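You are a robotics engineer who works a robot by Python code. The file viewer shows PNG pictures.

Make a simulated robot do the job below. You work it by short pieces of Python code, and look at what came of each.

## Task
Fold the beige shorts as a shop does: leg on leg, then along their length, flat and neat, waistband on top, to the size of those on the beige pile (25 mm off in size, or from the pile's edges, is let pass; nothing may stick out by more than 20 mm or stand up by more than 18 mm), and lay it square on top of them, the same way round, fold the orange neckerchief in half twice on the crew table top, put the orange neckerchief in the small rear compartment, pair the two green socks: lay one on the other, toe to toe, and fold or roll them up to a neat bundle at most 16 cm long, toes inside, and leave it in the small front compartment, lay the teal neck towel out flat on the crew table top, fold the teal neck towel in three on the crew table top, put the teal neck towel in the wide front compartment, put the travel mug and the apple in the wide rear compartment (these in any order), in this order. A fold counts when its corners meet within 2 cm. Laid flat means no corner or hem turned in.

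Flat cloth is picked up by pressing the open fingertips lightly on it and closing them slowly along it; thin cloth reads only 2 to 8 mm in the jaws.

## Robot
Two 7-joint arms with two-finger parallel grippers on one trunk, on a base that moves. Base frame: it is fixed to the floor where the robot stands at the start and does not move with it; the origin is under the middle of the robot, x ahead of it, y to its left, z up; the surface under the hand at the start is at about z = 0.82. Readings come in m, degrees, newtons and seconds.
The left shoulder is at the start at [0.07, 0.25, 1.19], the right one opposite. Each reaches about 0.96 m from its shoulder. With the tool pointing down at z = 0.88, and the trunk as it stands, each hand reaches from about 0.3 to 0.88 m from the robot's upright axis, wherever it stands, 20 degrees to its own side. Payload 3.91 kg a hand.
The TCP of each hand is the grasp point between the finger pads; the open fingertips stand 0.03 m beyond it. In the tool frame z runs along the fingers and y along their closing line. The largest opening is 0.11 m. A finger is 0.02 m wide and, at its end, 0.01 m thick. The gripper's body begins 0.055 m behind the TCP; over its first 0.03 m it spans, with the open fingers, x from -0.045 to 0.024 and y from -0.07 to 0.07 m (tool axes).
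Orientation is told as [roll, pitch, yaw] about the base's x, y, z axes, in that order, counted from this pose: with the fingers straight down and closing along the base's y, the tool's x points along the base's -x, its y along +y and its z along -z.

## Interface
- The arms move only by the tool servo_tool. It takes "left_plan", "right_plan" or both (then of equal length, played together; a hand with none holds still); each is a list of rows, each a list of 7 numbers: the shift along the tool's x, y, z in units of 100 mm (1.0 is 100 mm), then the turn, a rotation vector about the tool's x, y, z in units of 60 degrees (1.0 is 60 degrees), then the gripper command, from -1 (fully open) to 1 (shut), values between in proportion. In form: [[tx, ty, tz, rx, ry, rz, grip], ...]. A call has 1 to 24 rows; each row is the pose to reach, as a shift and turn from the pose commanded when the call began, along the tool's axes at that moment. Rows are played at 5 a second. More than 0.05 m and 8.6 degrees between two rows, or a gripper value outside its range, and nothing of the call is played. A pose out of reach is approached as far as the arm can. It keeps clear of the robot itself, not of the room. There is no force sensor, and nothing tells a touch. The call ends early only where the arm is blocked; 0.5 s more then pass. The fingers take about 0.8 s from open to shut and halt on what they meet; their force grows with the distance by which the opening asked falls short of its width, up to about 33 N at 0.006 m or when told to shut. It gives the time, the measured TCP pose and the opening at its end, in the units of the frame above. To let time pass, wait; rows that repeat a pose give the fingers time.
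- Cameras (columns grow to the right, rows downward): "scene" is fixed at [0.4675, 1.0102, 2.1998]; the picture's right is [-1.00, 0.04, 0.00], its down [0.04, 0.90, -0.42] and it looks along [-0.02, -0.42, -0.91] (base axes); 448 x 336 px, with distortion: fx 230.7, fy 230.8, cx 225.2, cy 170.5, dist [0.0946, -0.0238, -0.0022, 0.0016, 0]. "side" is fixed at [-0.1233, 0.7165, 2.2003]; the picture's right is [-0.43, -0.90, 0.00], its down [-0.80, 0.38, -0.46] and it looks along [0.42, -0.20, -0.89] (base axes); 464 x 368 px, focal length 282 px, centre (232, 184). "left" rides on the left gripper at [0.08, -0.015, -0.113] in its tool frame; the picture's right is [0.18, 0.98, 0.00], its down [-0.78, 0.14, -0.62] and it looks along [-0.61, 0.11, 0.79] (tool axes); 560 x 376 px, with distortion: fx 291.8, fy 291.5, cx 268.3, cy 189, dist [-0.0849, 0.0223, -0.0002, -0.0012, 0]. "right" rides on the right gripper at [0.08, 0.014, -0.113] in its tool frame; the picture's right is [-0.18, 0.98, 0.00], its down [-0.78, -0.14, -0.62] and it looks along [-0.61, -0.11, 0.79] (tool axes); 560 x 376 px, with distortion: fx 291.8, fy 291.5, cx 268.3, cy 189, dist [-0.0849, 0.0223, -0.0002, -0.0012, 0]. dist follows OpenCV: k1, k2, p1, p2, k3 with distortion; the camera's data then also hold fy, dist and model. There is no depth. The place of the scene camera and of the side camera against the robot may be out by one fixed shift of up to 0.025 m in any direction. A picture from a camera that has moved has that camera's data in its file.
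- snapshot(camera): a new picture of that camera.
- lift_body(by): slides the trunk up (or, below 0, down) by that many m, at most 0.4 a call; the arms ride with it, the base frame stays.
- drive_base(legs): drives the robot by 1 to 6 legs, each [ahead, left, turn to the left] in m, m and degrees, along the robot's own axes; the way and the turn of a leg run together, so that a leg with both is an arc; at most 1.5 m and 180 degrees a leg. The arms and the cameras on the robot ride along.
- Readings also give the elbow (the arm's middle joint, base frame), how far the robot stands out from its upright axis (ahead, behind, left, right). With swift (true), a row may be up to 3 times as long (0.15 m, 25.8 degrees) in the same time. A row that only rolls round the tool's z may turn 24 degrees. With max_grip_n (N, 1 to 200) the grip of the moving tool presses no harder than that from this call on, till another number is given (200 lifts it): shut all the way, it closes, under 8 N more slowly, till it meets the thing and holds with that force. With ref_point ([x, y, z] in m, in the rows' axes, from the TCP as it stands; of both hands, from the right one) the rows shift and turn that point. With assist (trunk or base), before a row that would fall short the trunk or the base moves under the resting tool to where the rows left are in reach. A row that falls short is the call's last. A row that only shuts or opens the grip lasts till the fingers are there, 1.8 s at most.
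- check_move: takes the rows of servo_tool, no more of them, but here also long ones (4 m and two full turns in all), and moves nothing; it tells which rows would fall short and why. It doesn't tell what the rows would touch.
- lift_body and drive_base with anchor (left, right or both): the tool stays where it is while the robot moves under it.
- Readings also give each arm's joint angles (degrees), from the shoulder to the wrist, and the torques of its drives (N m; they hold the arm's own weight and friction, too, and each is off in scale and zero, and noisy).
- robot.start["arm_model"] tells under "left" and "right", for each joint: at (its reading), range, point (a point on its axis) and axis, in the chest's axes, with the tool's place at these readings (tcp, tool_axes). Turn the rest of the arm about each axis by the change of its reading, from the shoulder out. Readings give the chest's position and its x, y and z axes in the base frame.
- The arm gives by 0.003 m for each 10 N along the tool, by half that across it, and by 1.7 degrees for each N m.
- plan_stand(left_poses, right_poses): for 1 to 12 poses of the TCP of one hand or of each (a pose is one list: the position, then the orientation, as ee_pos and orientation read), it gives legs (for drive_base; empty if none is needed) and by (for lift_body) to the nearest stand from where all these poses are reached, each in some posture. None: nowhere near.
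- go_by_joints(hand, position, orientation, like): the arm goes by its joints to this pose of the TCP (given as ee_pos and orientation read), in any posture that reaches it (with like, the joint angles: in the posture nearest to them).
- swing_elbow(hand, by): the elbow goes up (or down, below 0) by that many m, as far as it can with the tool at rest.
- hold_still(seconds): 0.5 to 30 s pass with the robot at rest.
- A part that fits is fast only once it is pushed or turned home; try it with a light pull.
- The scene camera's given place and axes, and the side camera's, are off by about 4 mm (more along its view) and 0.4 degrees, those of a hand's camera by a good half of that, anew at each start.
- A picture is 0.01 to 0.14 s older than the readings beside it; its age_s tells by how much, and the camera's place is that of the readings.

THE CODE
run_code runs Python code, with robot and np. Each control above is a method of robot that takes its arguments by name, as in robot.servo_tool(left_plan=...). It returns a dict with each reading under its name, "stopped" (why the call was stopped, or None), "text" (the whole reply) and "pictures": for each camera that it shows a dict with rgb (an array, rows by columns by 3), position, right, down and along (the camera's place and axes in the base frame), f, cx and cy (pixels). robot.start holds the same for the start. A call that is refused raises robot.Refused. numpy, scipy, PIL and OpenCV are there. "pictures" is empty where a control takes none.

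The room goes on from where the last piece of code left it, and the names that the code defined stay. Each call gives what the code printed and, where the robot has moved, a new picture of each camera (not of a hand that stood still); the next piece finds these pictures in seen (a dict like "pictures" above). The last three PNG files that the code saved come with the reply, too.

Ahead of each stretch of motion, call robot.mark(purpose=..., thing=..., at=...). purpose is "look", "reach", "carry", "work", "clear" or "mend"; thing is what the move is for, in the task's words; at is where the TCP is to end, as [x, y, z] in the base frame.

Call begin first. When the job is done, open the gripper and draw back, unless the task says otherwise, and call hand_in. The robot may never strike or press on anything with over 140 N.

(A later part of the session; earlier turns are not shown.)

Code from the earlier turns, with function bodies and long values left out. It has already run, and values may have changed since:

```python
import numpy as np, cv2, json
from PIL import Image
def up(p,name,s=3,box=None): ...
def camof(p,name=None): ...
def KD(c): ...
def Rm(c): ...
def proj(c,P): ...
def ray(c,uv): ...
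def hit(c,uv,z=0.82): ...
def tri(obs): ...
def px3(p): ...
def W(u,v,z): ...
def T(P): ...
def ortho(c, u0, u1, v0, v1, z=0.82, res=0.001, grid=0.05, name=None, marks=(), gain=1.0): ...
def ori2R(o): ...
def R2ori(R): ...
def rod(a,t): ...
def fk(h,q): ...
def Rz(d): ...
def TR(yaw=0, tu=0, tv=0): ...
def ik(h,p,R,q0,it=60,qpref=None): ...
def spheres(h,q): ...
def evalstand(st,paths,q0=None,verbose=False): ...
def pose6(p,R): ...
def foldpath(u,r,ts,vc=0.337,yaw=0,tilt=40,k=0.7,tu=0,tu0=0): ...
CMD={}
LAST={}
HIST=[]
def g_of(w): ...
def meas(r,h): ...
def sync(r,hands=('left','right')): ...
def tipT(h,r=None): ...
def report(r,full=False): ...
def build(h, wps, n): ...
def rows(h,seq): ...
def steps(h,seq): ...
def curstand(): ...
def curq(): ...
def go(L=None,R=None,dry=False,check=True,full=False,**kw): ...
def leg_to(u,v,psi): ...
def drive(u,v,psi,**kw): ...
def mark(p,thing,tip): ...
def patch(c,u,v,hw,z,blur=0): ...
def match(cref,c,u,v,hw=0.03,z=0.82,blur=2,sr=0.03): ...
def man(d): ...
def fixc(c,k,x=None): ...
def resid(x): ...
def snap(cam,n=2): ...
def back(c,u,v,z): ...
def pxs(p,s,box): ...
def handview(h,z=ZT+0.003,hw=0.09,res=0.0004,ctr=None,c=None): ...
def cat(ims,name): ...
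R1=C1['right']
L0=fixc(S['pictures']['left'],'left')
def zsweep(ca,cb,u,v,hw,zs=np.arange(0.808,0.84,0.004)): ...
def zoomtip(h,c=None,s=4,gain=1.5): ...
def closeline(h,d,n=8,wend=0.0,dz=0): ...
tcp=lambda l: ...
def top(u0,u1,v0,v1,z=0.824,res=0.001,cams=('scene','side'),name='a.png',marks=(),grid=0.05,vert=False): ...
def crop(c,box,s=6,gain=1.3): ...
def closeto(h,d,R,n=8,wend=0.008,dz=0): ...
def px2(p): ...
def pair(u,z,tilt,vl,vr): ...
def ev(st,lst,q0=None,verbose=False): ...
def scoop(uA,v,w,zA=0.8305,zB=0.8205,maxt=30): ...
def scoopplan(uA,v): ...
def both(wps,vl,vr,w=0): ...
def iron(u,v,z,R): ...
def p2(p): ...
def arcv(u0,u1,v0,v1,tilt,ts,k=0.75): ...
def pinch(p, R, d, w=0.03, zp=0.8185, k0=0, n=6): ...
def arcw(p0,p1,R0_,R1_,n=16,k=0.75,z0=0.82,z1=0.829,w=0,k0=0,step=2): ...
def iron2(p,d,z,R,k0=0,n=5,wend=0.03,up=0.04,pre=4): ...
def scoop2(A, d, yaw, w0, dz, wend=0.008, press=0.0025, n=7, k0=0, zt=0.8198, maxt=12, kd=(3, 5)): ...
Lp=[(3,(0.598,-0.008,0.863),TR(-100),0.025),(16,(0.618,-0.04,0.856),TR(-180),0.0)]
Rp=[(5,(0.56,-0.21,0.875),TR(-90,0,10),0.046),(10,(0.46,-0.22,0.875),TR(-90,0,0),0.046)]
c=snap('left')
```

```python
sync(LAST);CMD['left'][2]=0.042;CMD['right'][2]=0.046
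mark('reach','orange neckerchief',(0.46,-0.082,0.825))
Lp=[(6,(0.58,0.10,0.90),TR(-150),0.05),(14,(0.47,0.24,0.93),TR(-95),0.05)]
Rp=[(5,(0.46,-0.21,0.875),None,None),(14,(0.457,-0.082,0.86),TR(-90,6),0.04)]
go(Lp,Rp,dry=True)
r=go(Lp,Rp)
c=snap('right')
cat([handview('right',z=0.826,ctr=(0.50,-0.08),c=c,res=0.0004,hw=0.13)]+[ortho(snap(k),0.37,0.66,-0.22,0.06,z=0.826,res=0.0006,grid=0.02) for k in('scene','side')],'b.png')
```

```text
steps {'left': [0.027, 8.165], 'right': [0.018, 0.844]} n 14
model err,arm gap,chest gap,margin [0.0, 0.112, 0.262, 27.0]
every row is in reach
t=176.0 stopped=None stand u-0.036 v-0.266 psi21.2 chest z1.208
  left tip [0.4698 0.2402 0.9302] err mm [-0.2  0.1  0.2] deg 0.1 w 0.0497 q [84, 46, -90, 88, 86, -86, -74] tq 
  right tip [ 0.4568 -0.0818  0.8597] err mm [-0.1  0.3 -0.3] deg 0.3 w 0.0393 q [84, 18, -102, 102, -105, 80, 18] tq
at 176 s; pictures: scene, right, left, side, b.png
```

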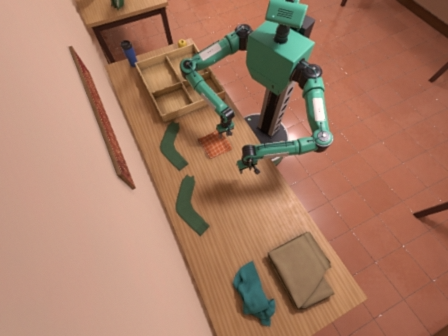

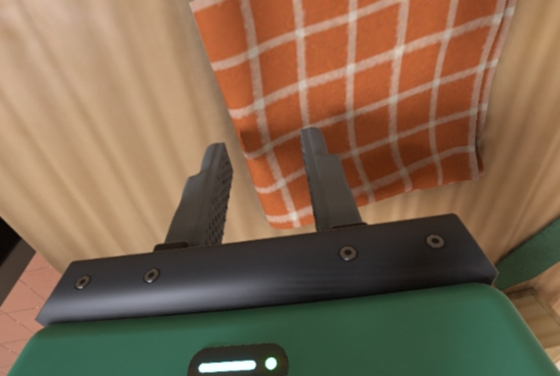

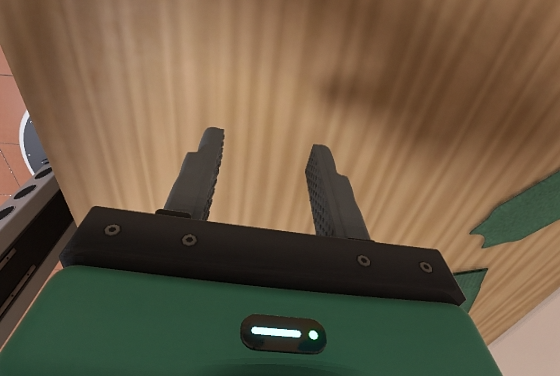

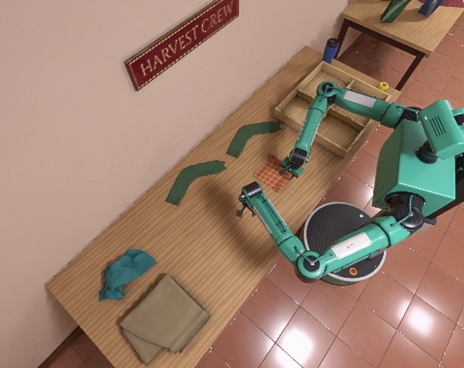

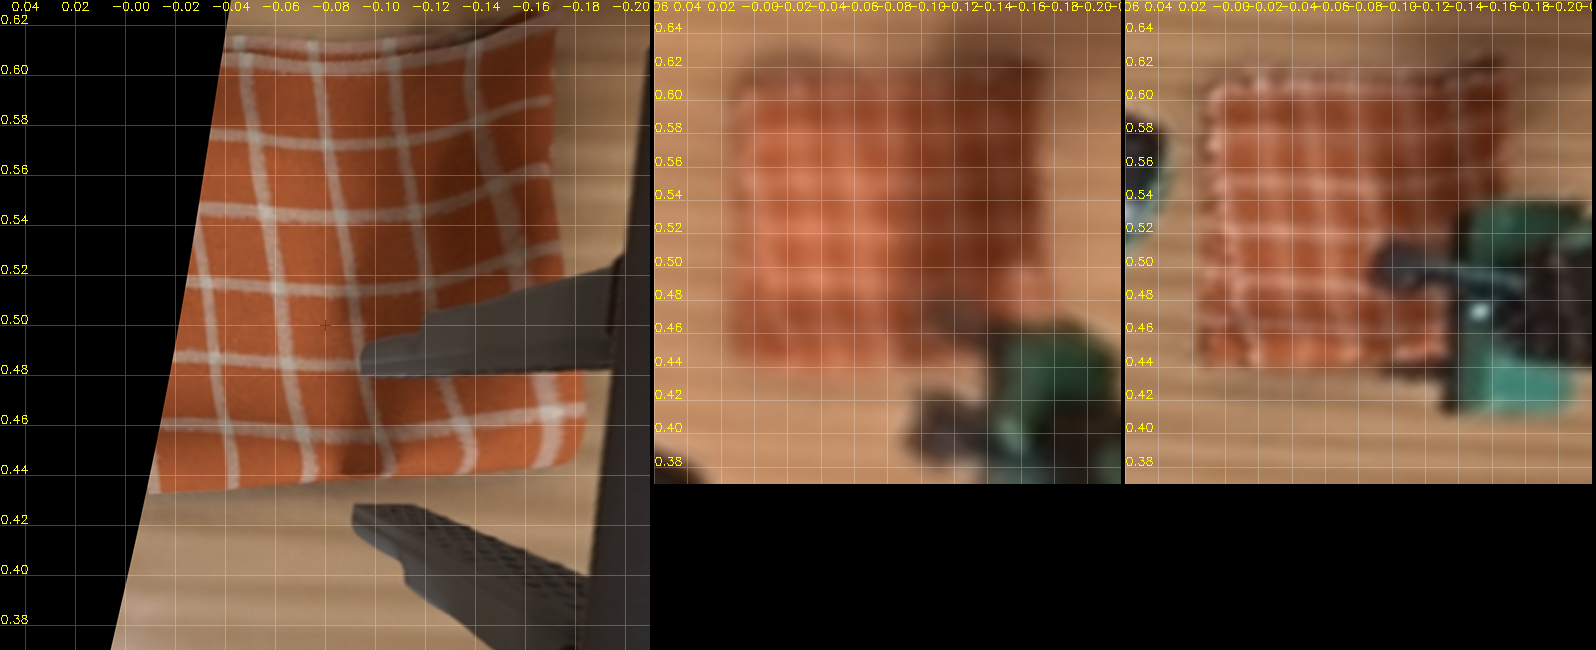

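```python
sync(LAST);CMD['left'][2]=0.05;CMD['right'][2]=0.04
r=go(None,scoop2((0.473,-0.079),(-1,0),-90,0.043,0.0045,wend=0.010,press=0.002,n=6,maxt=20),full=True,max_grip_n=20)
cat([zoomtip('right',None,4,1.3)],'b.png')
Rp=[(4,(0.49,-0.079,0.885),TR(-90,12),0),(9,(0.56,-0.085,0.99),TR(-90,2),0),(14,(0.66,-0.24,1.075),TR(-90,0),0),(22,(0.735,-0.5295,1.07),TR(-90,0),0)]
go(None,Rp,dry=True);
```

```text
t=179.2 stopped=None stand u-0.036 v-0.266 psi21.2 chest z1.212
  left tip [0.4693 0.2403 0.9307] err mm [-0.5  0.1  0.5] deg 0.1 w 0.0497 q [84, 46, -90, 88, 86, -86, -74] tq [22.7, 1.36, 9.98, -0.3, 0.01, 0.01, 0.05]
  right tip [ 0.4673 -0.0785  0.8249] err mm [-1.1  0.3  4.2] deg 0.5 w 0.0053 q [82, 14, -109, 103, -122, 80, 28] tq [18.33, 0.21, 4.81, 0.32, -0.02, -0.27, 0.09]
steps {'right': [0.047, 2.427]} n 22
model err,arm gap,chest gap,margin [0.0, 0.158, 0.273, 18.0]
every row is in reach
at 179 s; pictures: scene, right, side, b.png
```

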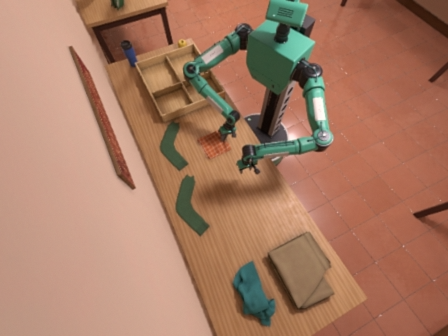

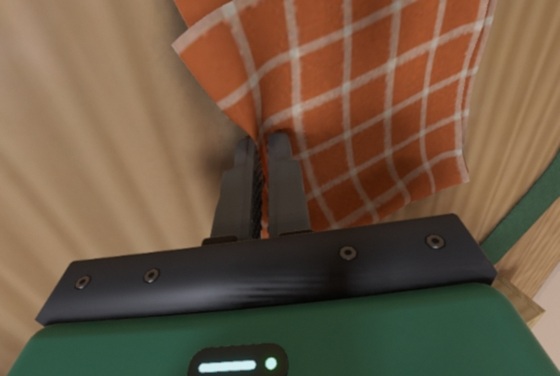

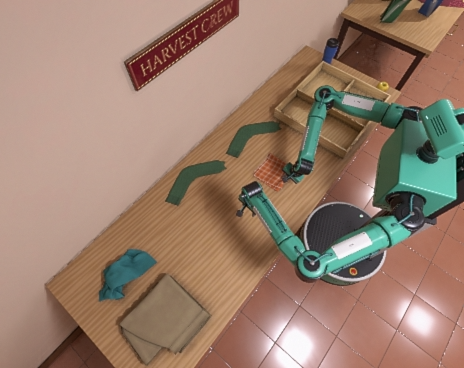

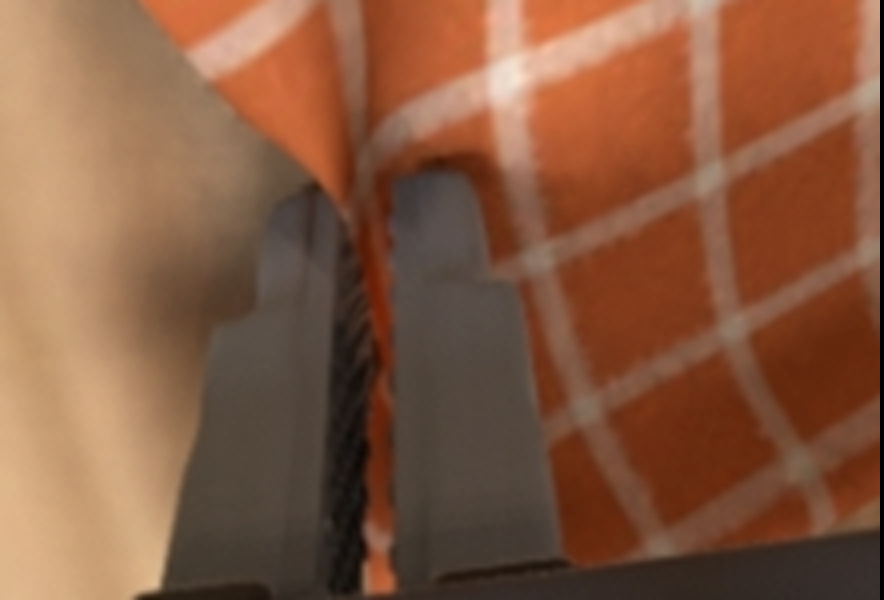

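```python
mark('carry','orange neckerchief',(0.595,-0.53,0.838))
Rp=[(4,(0.49,-0.079,0.885),TR(-90,12),0),(9,(0.555,-0.085,0.99),TR(-90,2),0),(14,(0.65,-0.22,1.07),TR(-90,0),0),(24,(0.735,-0.5295,1.06),TR(-90,0),0)]
r=go(None,Rp)
cat([crop(snap('side'),(270,55,370,155),7,1.1),crop(snap('scene'),(125,40,225,140),7,1.1)],'b.png')
```

```text
t=185.0 stopped=None stand u-0.036 v-0.266 psi21.2 chest z1.211
  left tip [0.4703 0.2389 0.9329] err mm [ 0.5 -1.2  2.7] deg 0.0 w 0.0497 q [84, 46, -90, 88, 86, -86, -74] tq 
  right tip [ 0.7379 -0.5292  1.0566] err mm [ 2.9  0.3 -3.4] deg 0.2 w 0.0033 q [98, 64, -91, 79, -88, 96, -54] tq
at 186 s; pictures: scene, right, side, b.png
```

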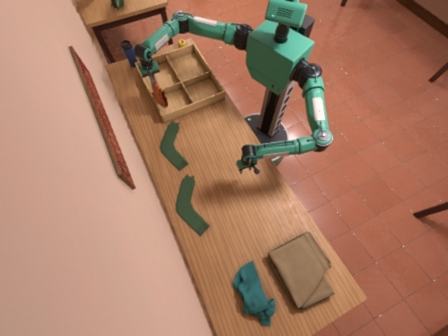

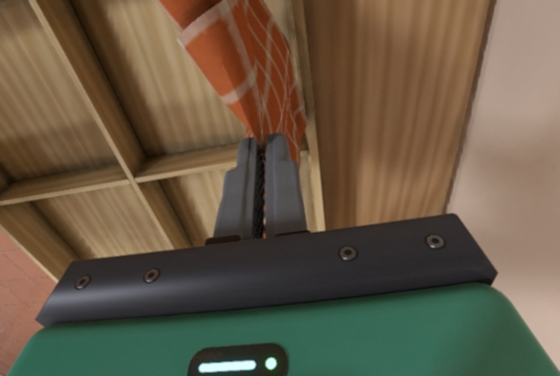

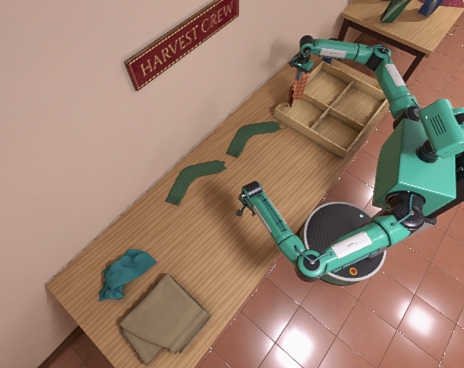

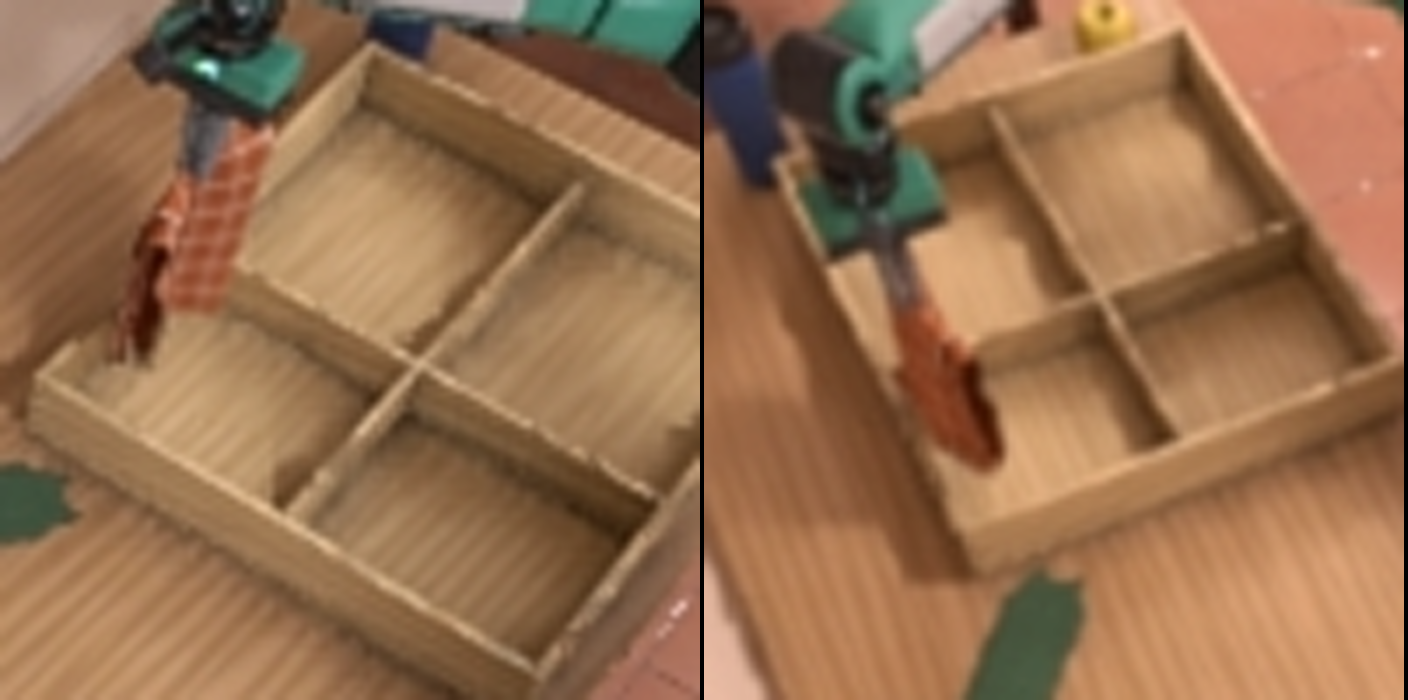

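```python
sync(LAST);CMD['left'][2]=0.05;CMD['right'][2]=0.0
Rp=[(3,(0.738,-0.53,1.02),None,0),(6,(0.756,-0.53,0.988),TR(-90,0),0),(10,(0.712,-0.53,0.962),TR(-90,3),0),(14,(0.655,-0.53,0.912),TR(-90,8),0),(19,(0.597,-0.53,0.845),TR(-90,14),0)]
r=go(None,Rp)
c=snap('right')
cat([ortho(c,0.5,0.82,-0.68,-0.38,z=0.83,res=0.0005,grid=0.02),crop(snap('side'),(270,55,370,155),6,1.1),crop(snap('scene'),(125,40,225,140),6,1.1)],'b.png')
```

```text
t=191.5 stopped=None stand u-0.036 v-0.266 psi21.2 chest z1.213
  left tip [0.4703 0.2391 0.9328] err mm [-0.   0.1 -0.1] deg 0.0 w 0.0497 q [84, 46, -90, 88, 86, -86, -74] tq 
  right tip [ 0.596 -0.53   0.847] err mm [-0.9 -0.   2. ] deg 0.2 w 0.0033 q [77, 81, -100, 115, -115, 63, -28] tq
at 192 s; pictures: scene, right, side, b.png
```

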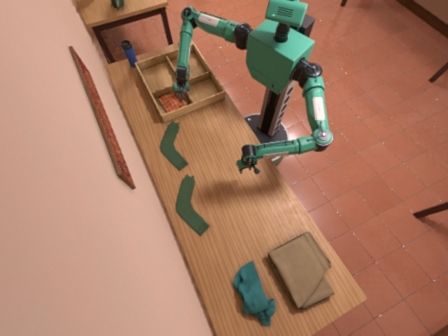

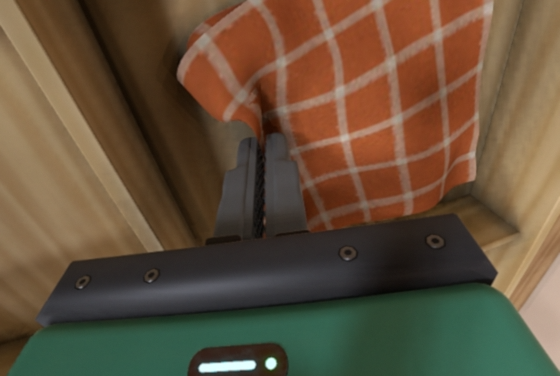

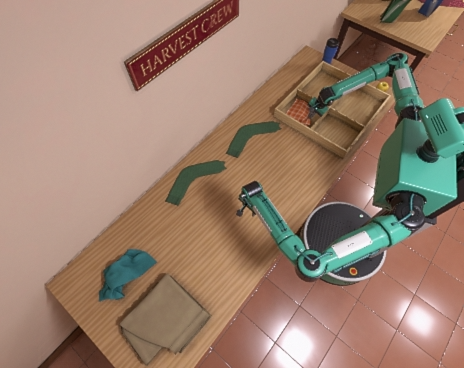

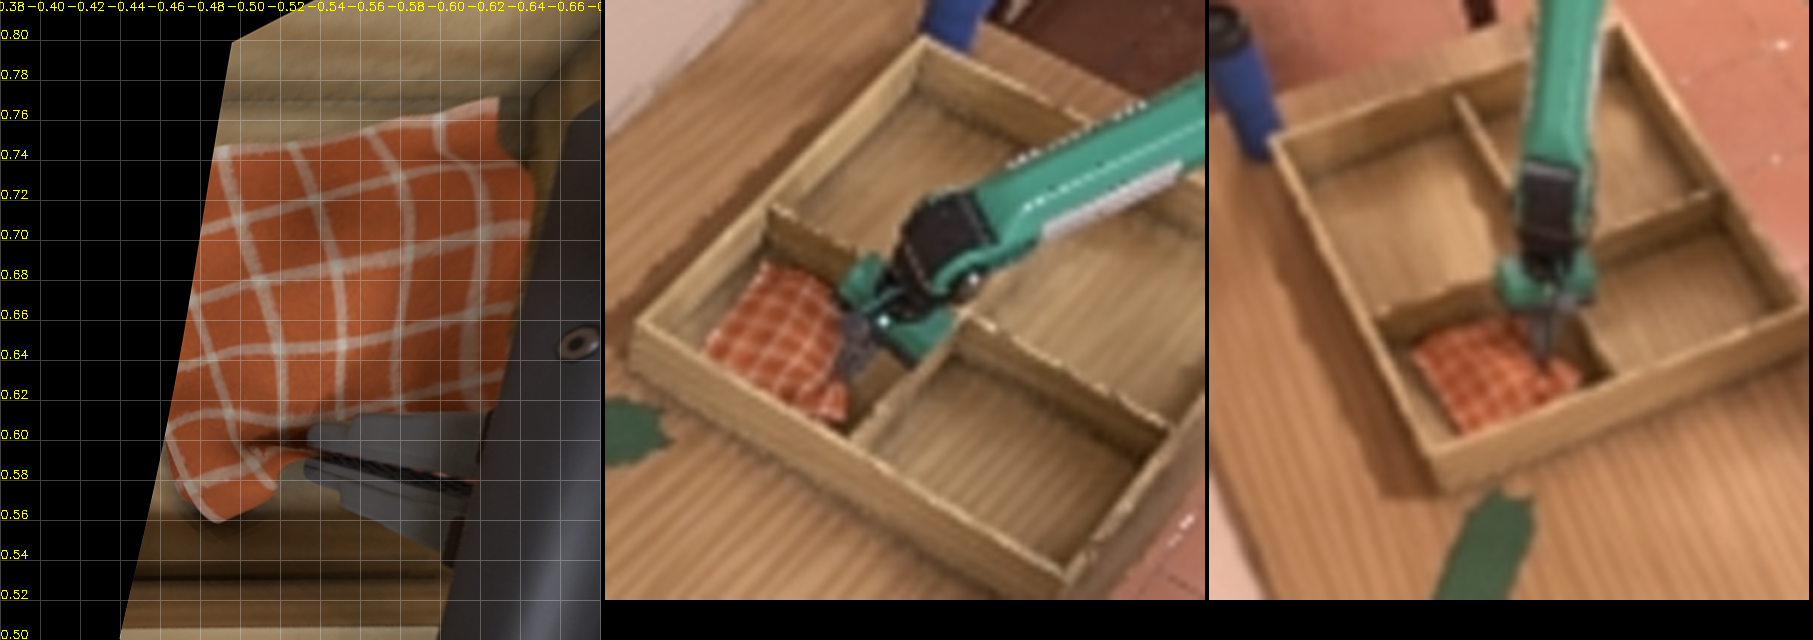

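```python
mark('clear','orange neckerchief',(0.60,-0.50,0.98))
r=go(None,[(2,(0.594,-0.53,0.842),TR(-90,12),0.006),(5,(0.583,-0.53,0.846),TR(-90,6),0.04),(8,(0.577,-0.53,0.87),TR(-90,0),0.04),(13,(0.60,-0.50,0.97),TR(-90,0),0.05)])
c=snap('right')
cat([ortho(c,0.5,0.82,-0.68,-0.38,z=0.833,res=0.0005,grid=0.02),crop(snap('side'),(270,55,370,155),6,1.1),crop(snap('scene'),(125,40,225,140),6,1.1)],'b.png')
```

```text
t=195.1 stopped=None stand u-0.036 v-0.266 psi21.2 chest z1.213
  left tip [0.4702 0.2391 0.9329] err mm [-0.1  0.2  0. ] deg 0.0 w 0.0497 q [84, 46, -90, 88, 86, -86, -74] tq 
  right tip [ 0.5982 -0.4991  0.972 ] err mm [-1.5  0.8  2. ] deg 0.5 w 0.0502 q [91, 76, -94, 110, -90, 87, -35] tq
at 195 s; pictures: scene, right, side, b.png
```

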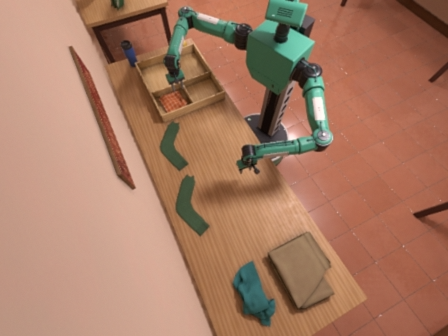

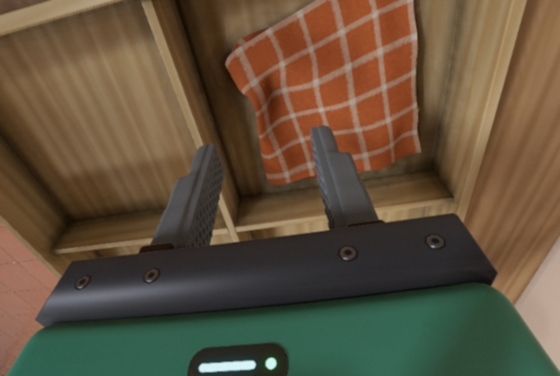

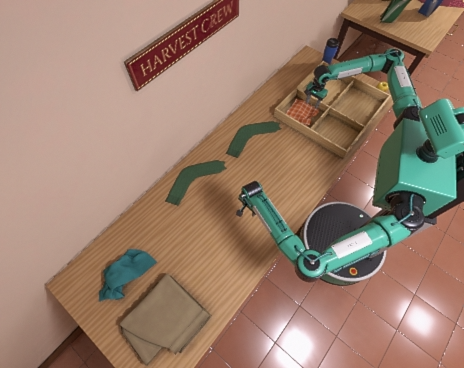

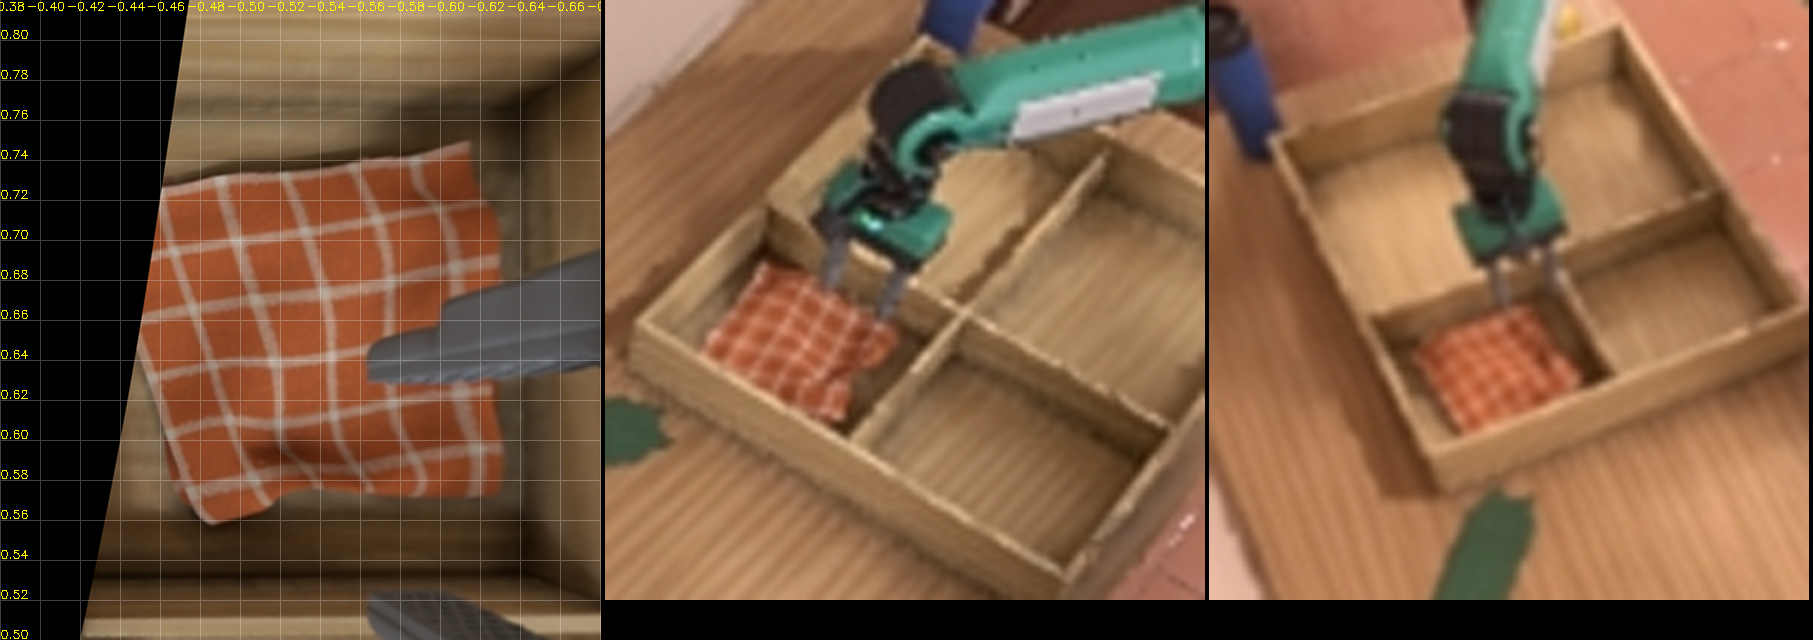

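```python
C16={k:snap(k) for k in('scene','side','left')}
ims=[ortho(C16['side'],0.64,1.0,-0.45,0.5,z=0.823,res=0.0007),ortho(C16['scene'],0.64,1.0,-0.45,0.5,z=0.823,res=0.0007)]
Image.fromarray(np.vstack(ims)).save('a.png')
cat([ortho(L0,0.72,0.98,0.02,0.48,z=0.822,res=0.0006,grid=0.02),ortho(R1,0.66,0.92,-0.43,0.03,z=0.822,res=0.0006,grid=0.02)],'b.png')
```

```text
at 195 s; pictures: a.png, b.png
```

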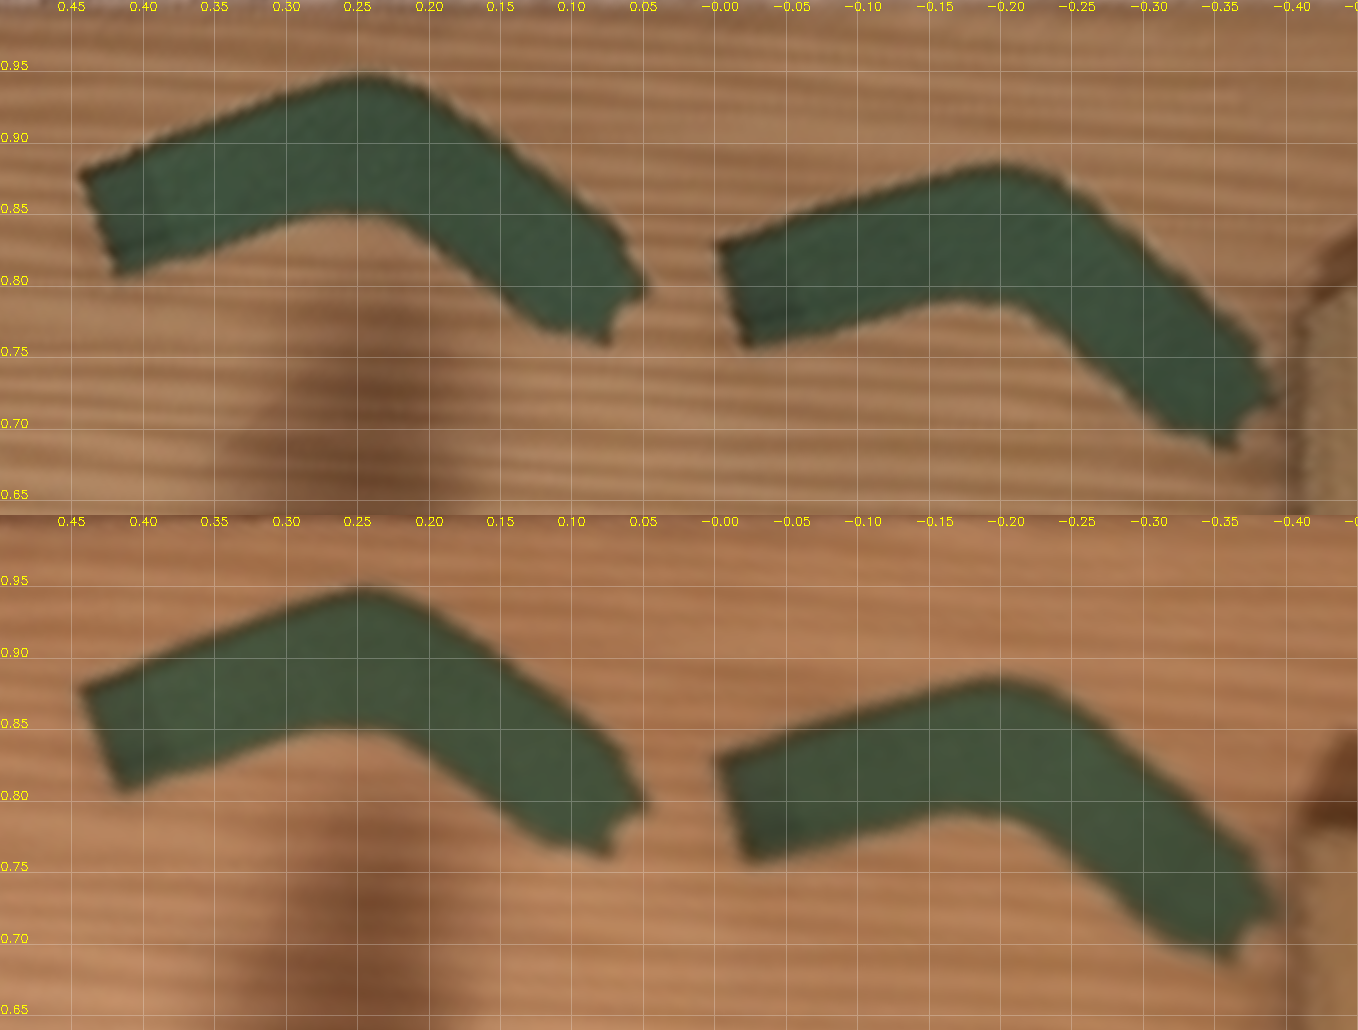

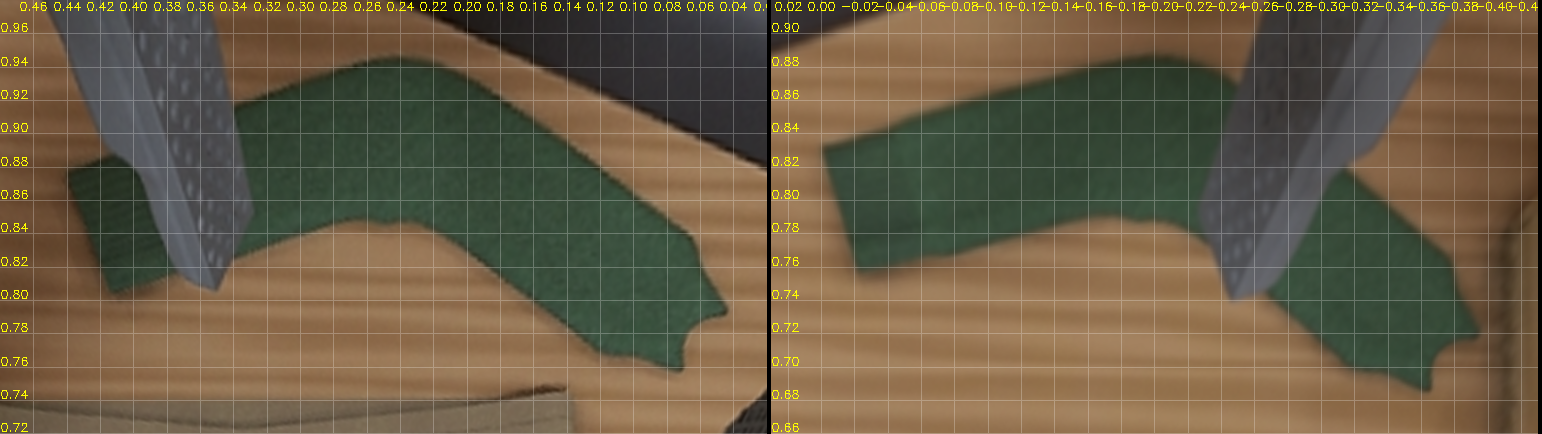

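```python
pl=[(W(0.80,-0.035,0.823),TR(0)),(W(0.63,0.125,0.823),TR(0)),(W(0.845,0.41,0.823),TR(-15)),(W(0.76,0.13,0.97),TR(-15))]
pr=[(W(0.755,-0.315,0.823),TR(0)),(W(0.585,-0.155,0.823),TR(0)),(W(0.79,0.075,0.823),TR(30)),(W(0.67,-0.2,0.97),TR(30))]
for st in [(0.09,0.05,0,1.212),(0.10,0.03,0,1.212)]: print([float(x) for x in evalstand(st,{'left':tcp(pl),'right':tcp(pr)},curq())])
mark('reach','green socks',(0.80,-0.035,0.823))
r=drive(0.10,0.035,0)
CMD['left'][2]=CMD['right'][2]=0.05
c=snap('right')
cat([ortho(c,0.5,0.82,-0.68,-0.38,z=0.833,res=0.0005,grid=0.02),crop(snap('side'),(275,75,345,145),9,1.1),crop(snap('scene'),(145,70,205,130),10,1.1)],'b.png')
```

```text
[0.0001, 0.133, 0.246, 13.0]
[0.0002, 0.133, 0.233, 15.0]
t=197.7 stopped=None stand u0.105 v0.033 psi-0.6 chest z1.211
  left tip [0.7602 0.3211 0.9316] err mm [0. 0. 0.] deg 0.0 w 0.0497 q [84, 46, -90, 88, 86, -86, -74] tq 
  right tip [ 0.6102 -0.4127  0.9722] err mm [0. 0. 0.] deg 0.0 w 0.0502 q [91, 76, -94, 110, -90, 87, -35] tq
at 198 s; pictures: scene, right, left, side, b.png
```

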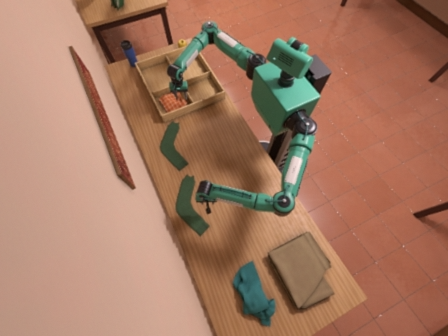

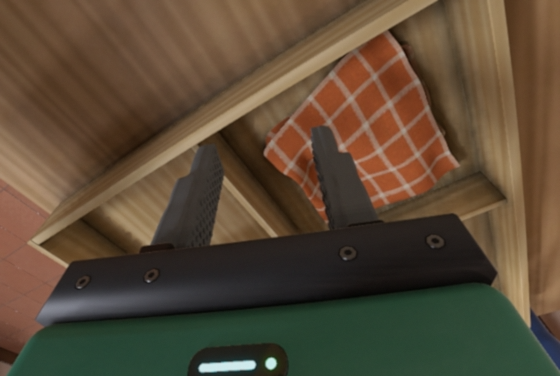

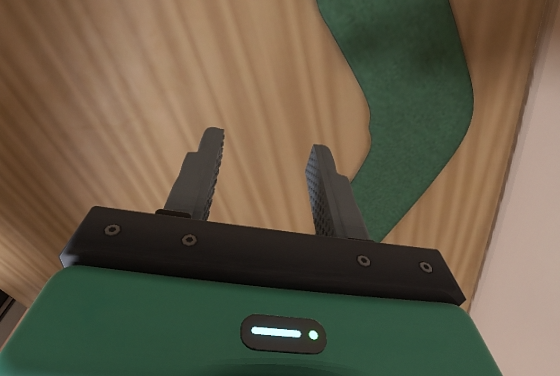

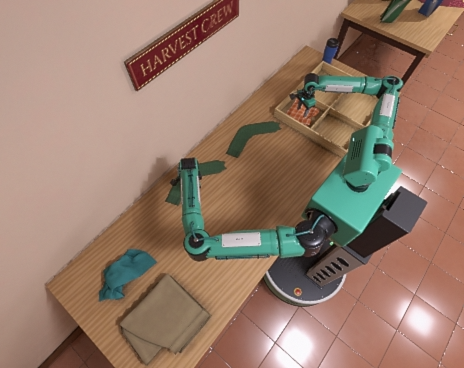

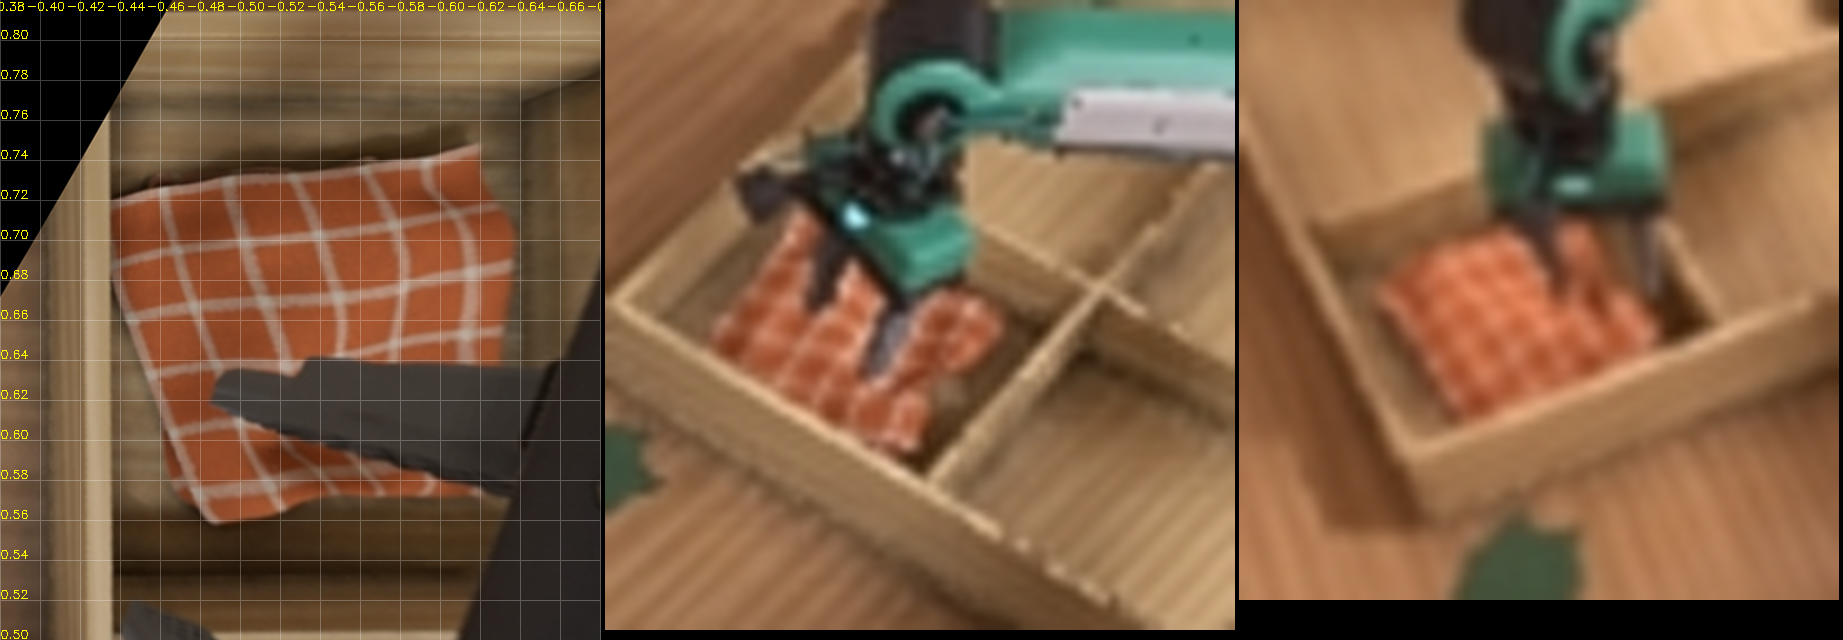

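```python
cB=c;cA=fixc([v for k,t,v in HIST if k=='right'][-1],'right') if False else None
prev=[(t,v) for k,t,v in HIST if k=='right'];print([t for t,v in prev][-4:])
cA=fixc(prev[-1][1],'right');print(T(cA['position']),T(cB['position']))
for (u,v) in [(0.70,-0.47),(0.70,-0.52),(0.71,-0.56),(0.71,-0.60),(0.665,-0.48),(0.67,-0.53),(0.58,-0.49)]:
    best=[]
    for z in np.arange(0.826,0.875,0.002):
        a=patch(cA,u,v,0.016,z,1);b=patch(cB,u,v,0.016,z,1)
        best.append((float(cv2.matchTemplate(a,b,cv2.TM_CCOEFF_NORMED)[0,0]),round(float(z),3)))
    print(u,v,max(best))
cat([crop(cB,(250,15,480,220),6,1.5)],'a.png')
```

```text
[0.0]
[ 0.1934 -0.5246  1.2427] [ 0.655  -0.3464  1.1137]
0.7 -0.47 (0.35792797803878784, 0.826)
0.7 -0.52 (0.13625653088092804, 0.842)
0.71 -0.56 (-0.0673956498503685, 0.874)
0.71 -0.6 (0.07465484738349915, 0.87)
0.665 -0.48 (0.2880007028579712, 0.832)
0.67 -0.53 (0.2723414897918701, 0.848)
0.58 -0.49 (0.19240619242191315, 0.826)
at 198 s; pictures: a.png
```

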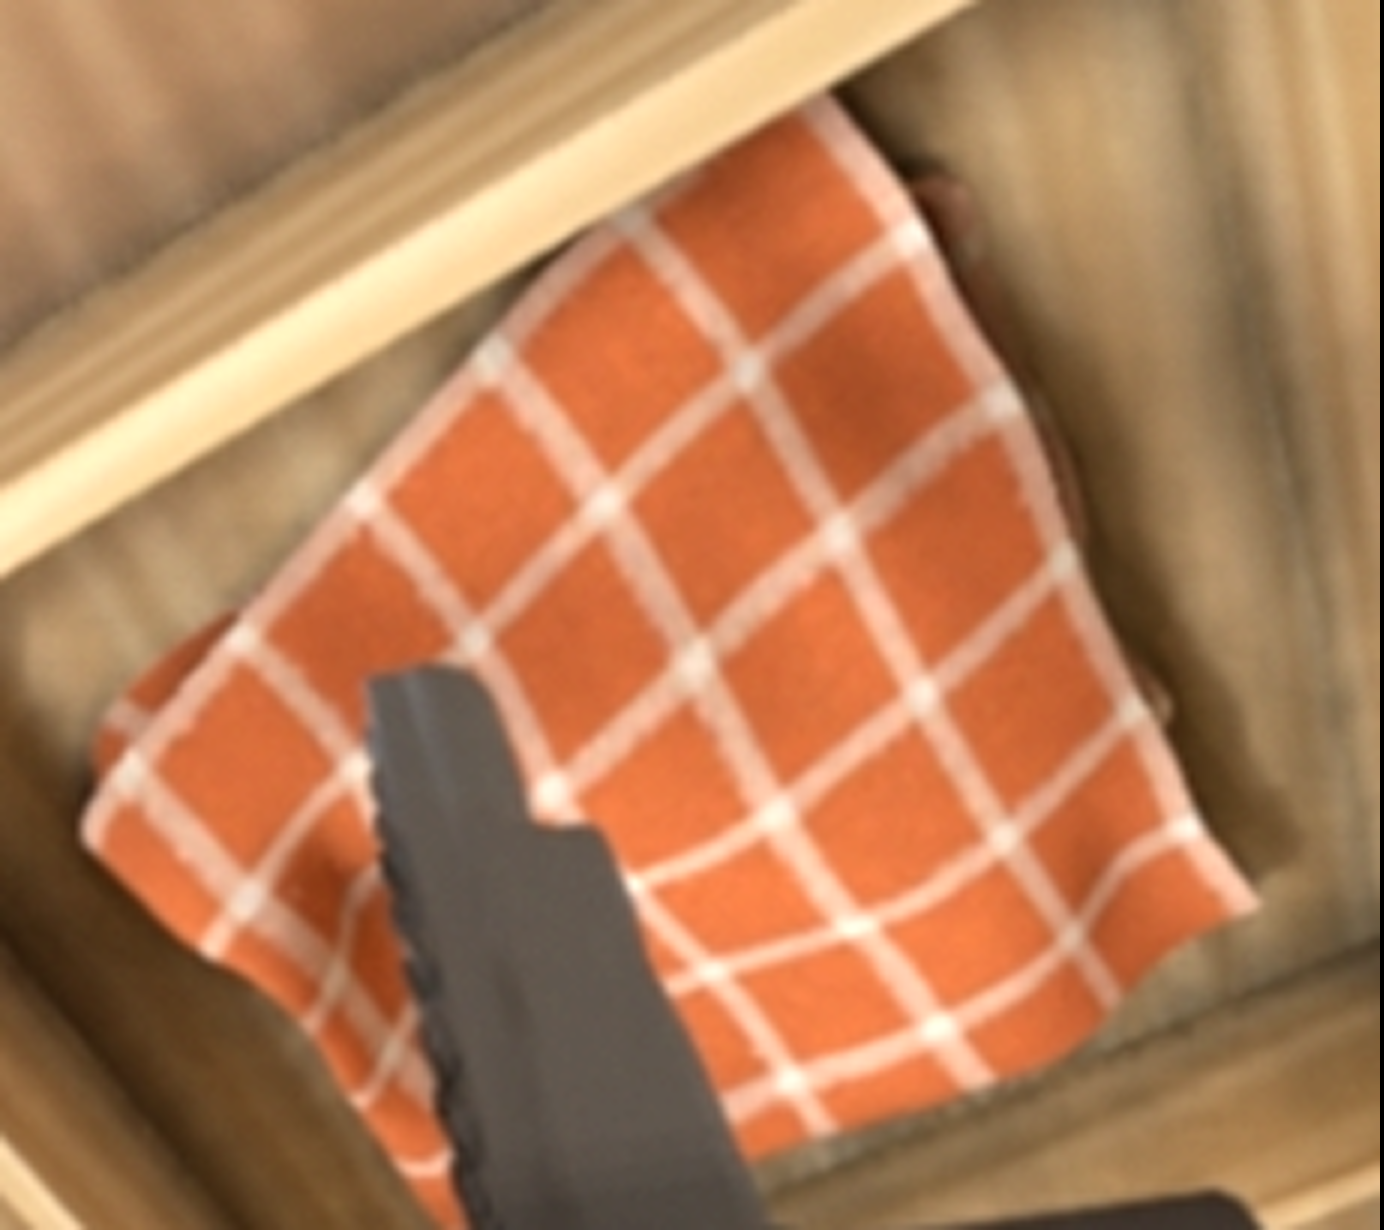

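```python
mark('look','orange neckerchief',(0.755,-0.48,0.92))
r=go(None,[(12,(0.755,-0.49,0.92),TR(-180),0.11)])
cC=snap('right')
cat([ortho(cC,0.5,0.82,-0.68,-0.38,z=0.833,res=0.0005,grid=0.02),crop(cC,(170,70,470,230),4,1.5)],'b.png')
```

```text
t=201.2 stopped=None stand u0.105 v0.032 psi-0.6 chest z1.210
  left tip [0.7598 0.3211 0.9329] err mm [-0.4 -0.   1.3] deg 0.0 w 0.0497 q [84, 46, -90, 88, 86, -86, -74] tq 
  right tip [ 0.7542 -0.4911  0.9203] err mm [-0.8 -1.2  0.3] deg 0.2 w 0.1101 q [86, 60, -95, 73, -89, 82, 13] tq
at 201 s; pictures: scene, right, side, b.png
```

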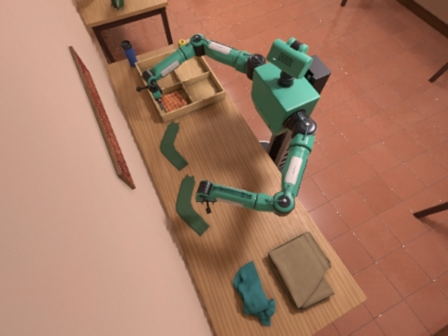

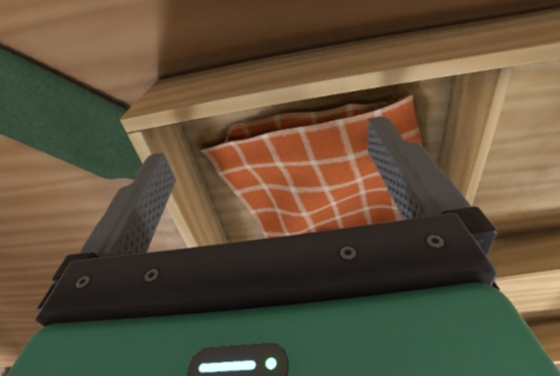

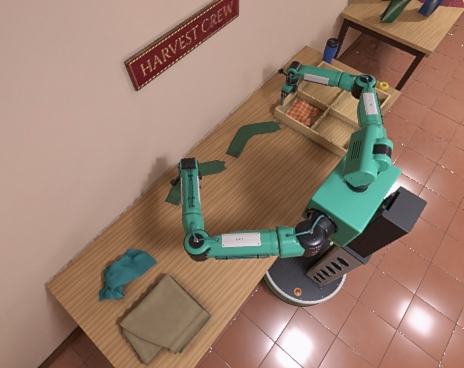

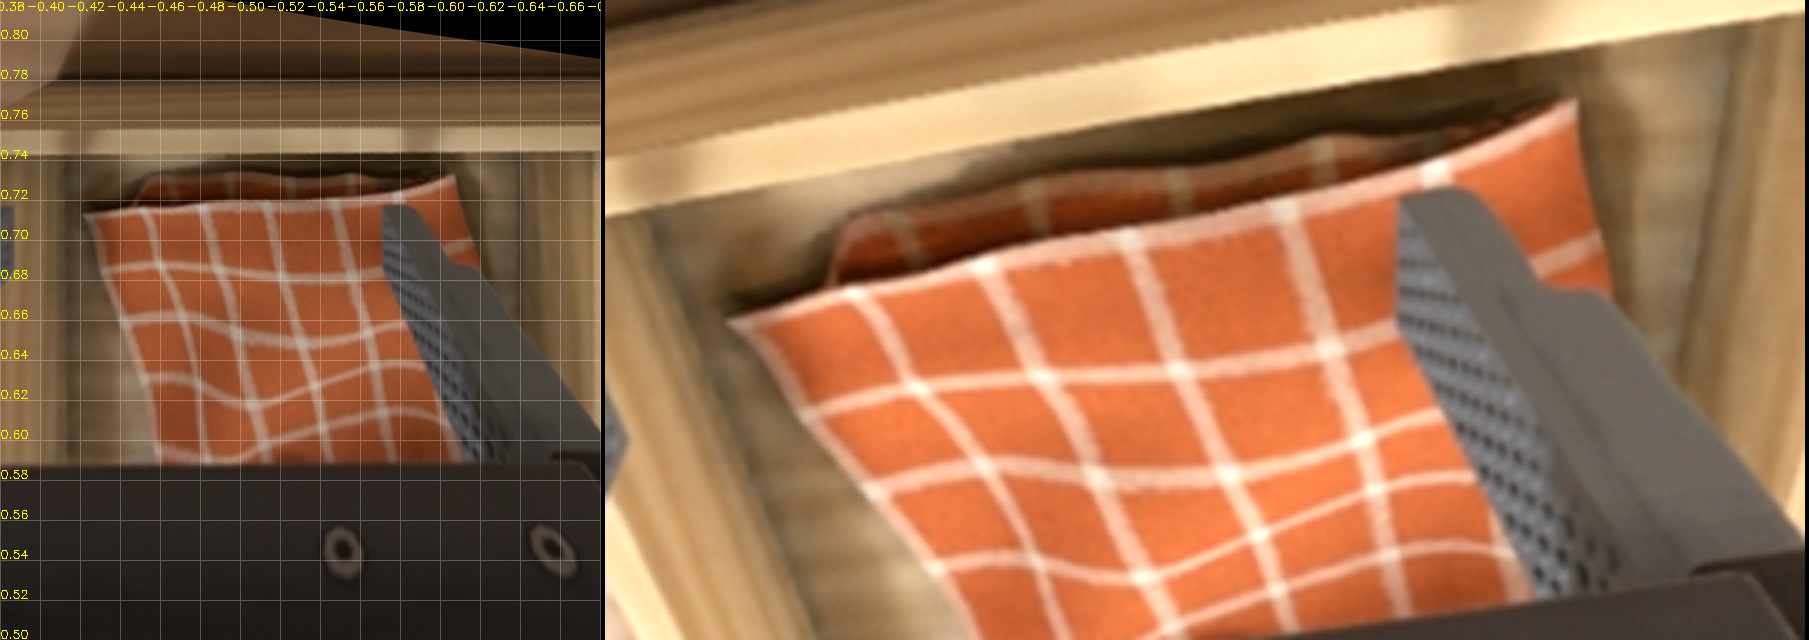

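```python
mark('mend','orange neckerchief',(0.585,-0.54,0.835))
r=go(None,[(7,(0.66,-0.52,0.925),TR(-135),0.07),(15,(0.583,-0.538,0.885),TR(-90,5),0.04)])
c=snap('right')
cat([ortho(c,0.5,0.78,-0.68,-0.42,z=0.835,res=0.0004,grid=0.02)],'b.png')
```

```text
t=204.6 stopped=None stand u0.105 v0.032 psi-0.6 chest z1.215
  left tip [0.7595 0.3208 0.9331] err mm [-0.7 -0.3  1.5] deg 0.1 w 0.0497 q [84, 46, -90, 88, 86, -86, -74] tq 
  right tip [ 0.5813 -0.5382  0.8847] err mm [-1.6 -0.2 -0.3] deg 0.3 w 0.04 q [80, 87, -95, 102, -96, 70, -74] tq
at 205 s; pictures: scene, right, side, b.png
```

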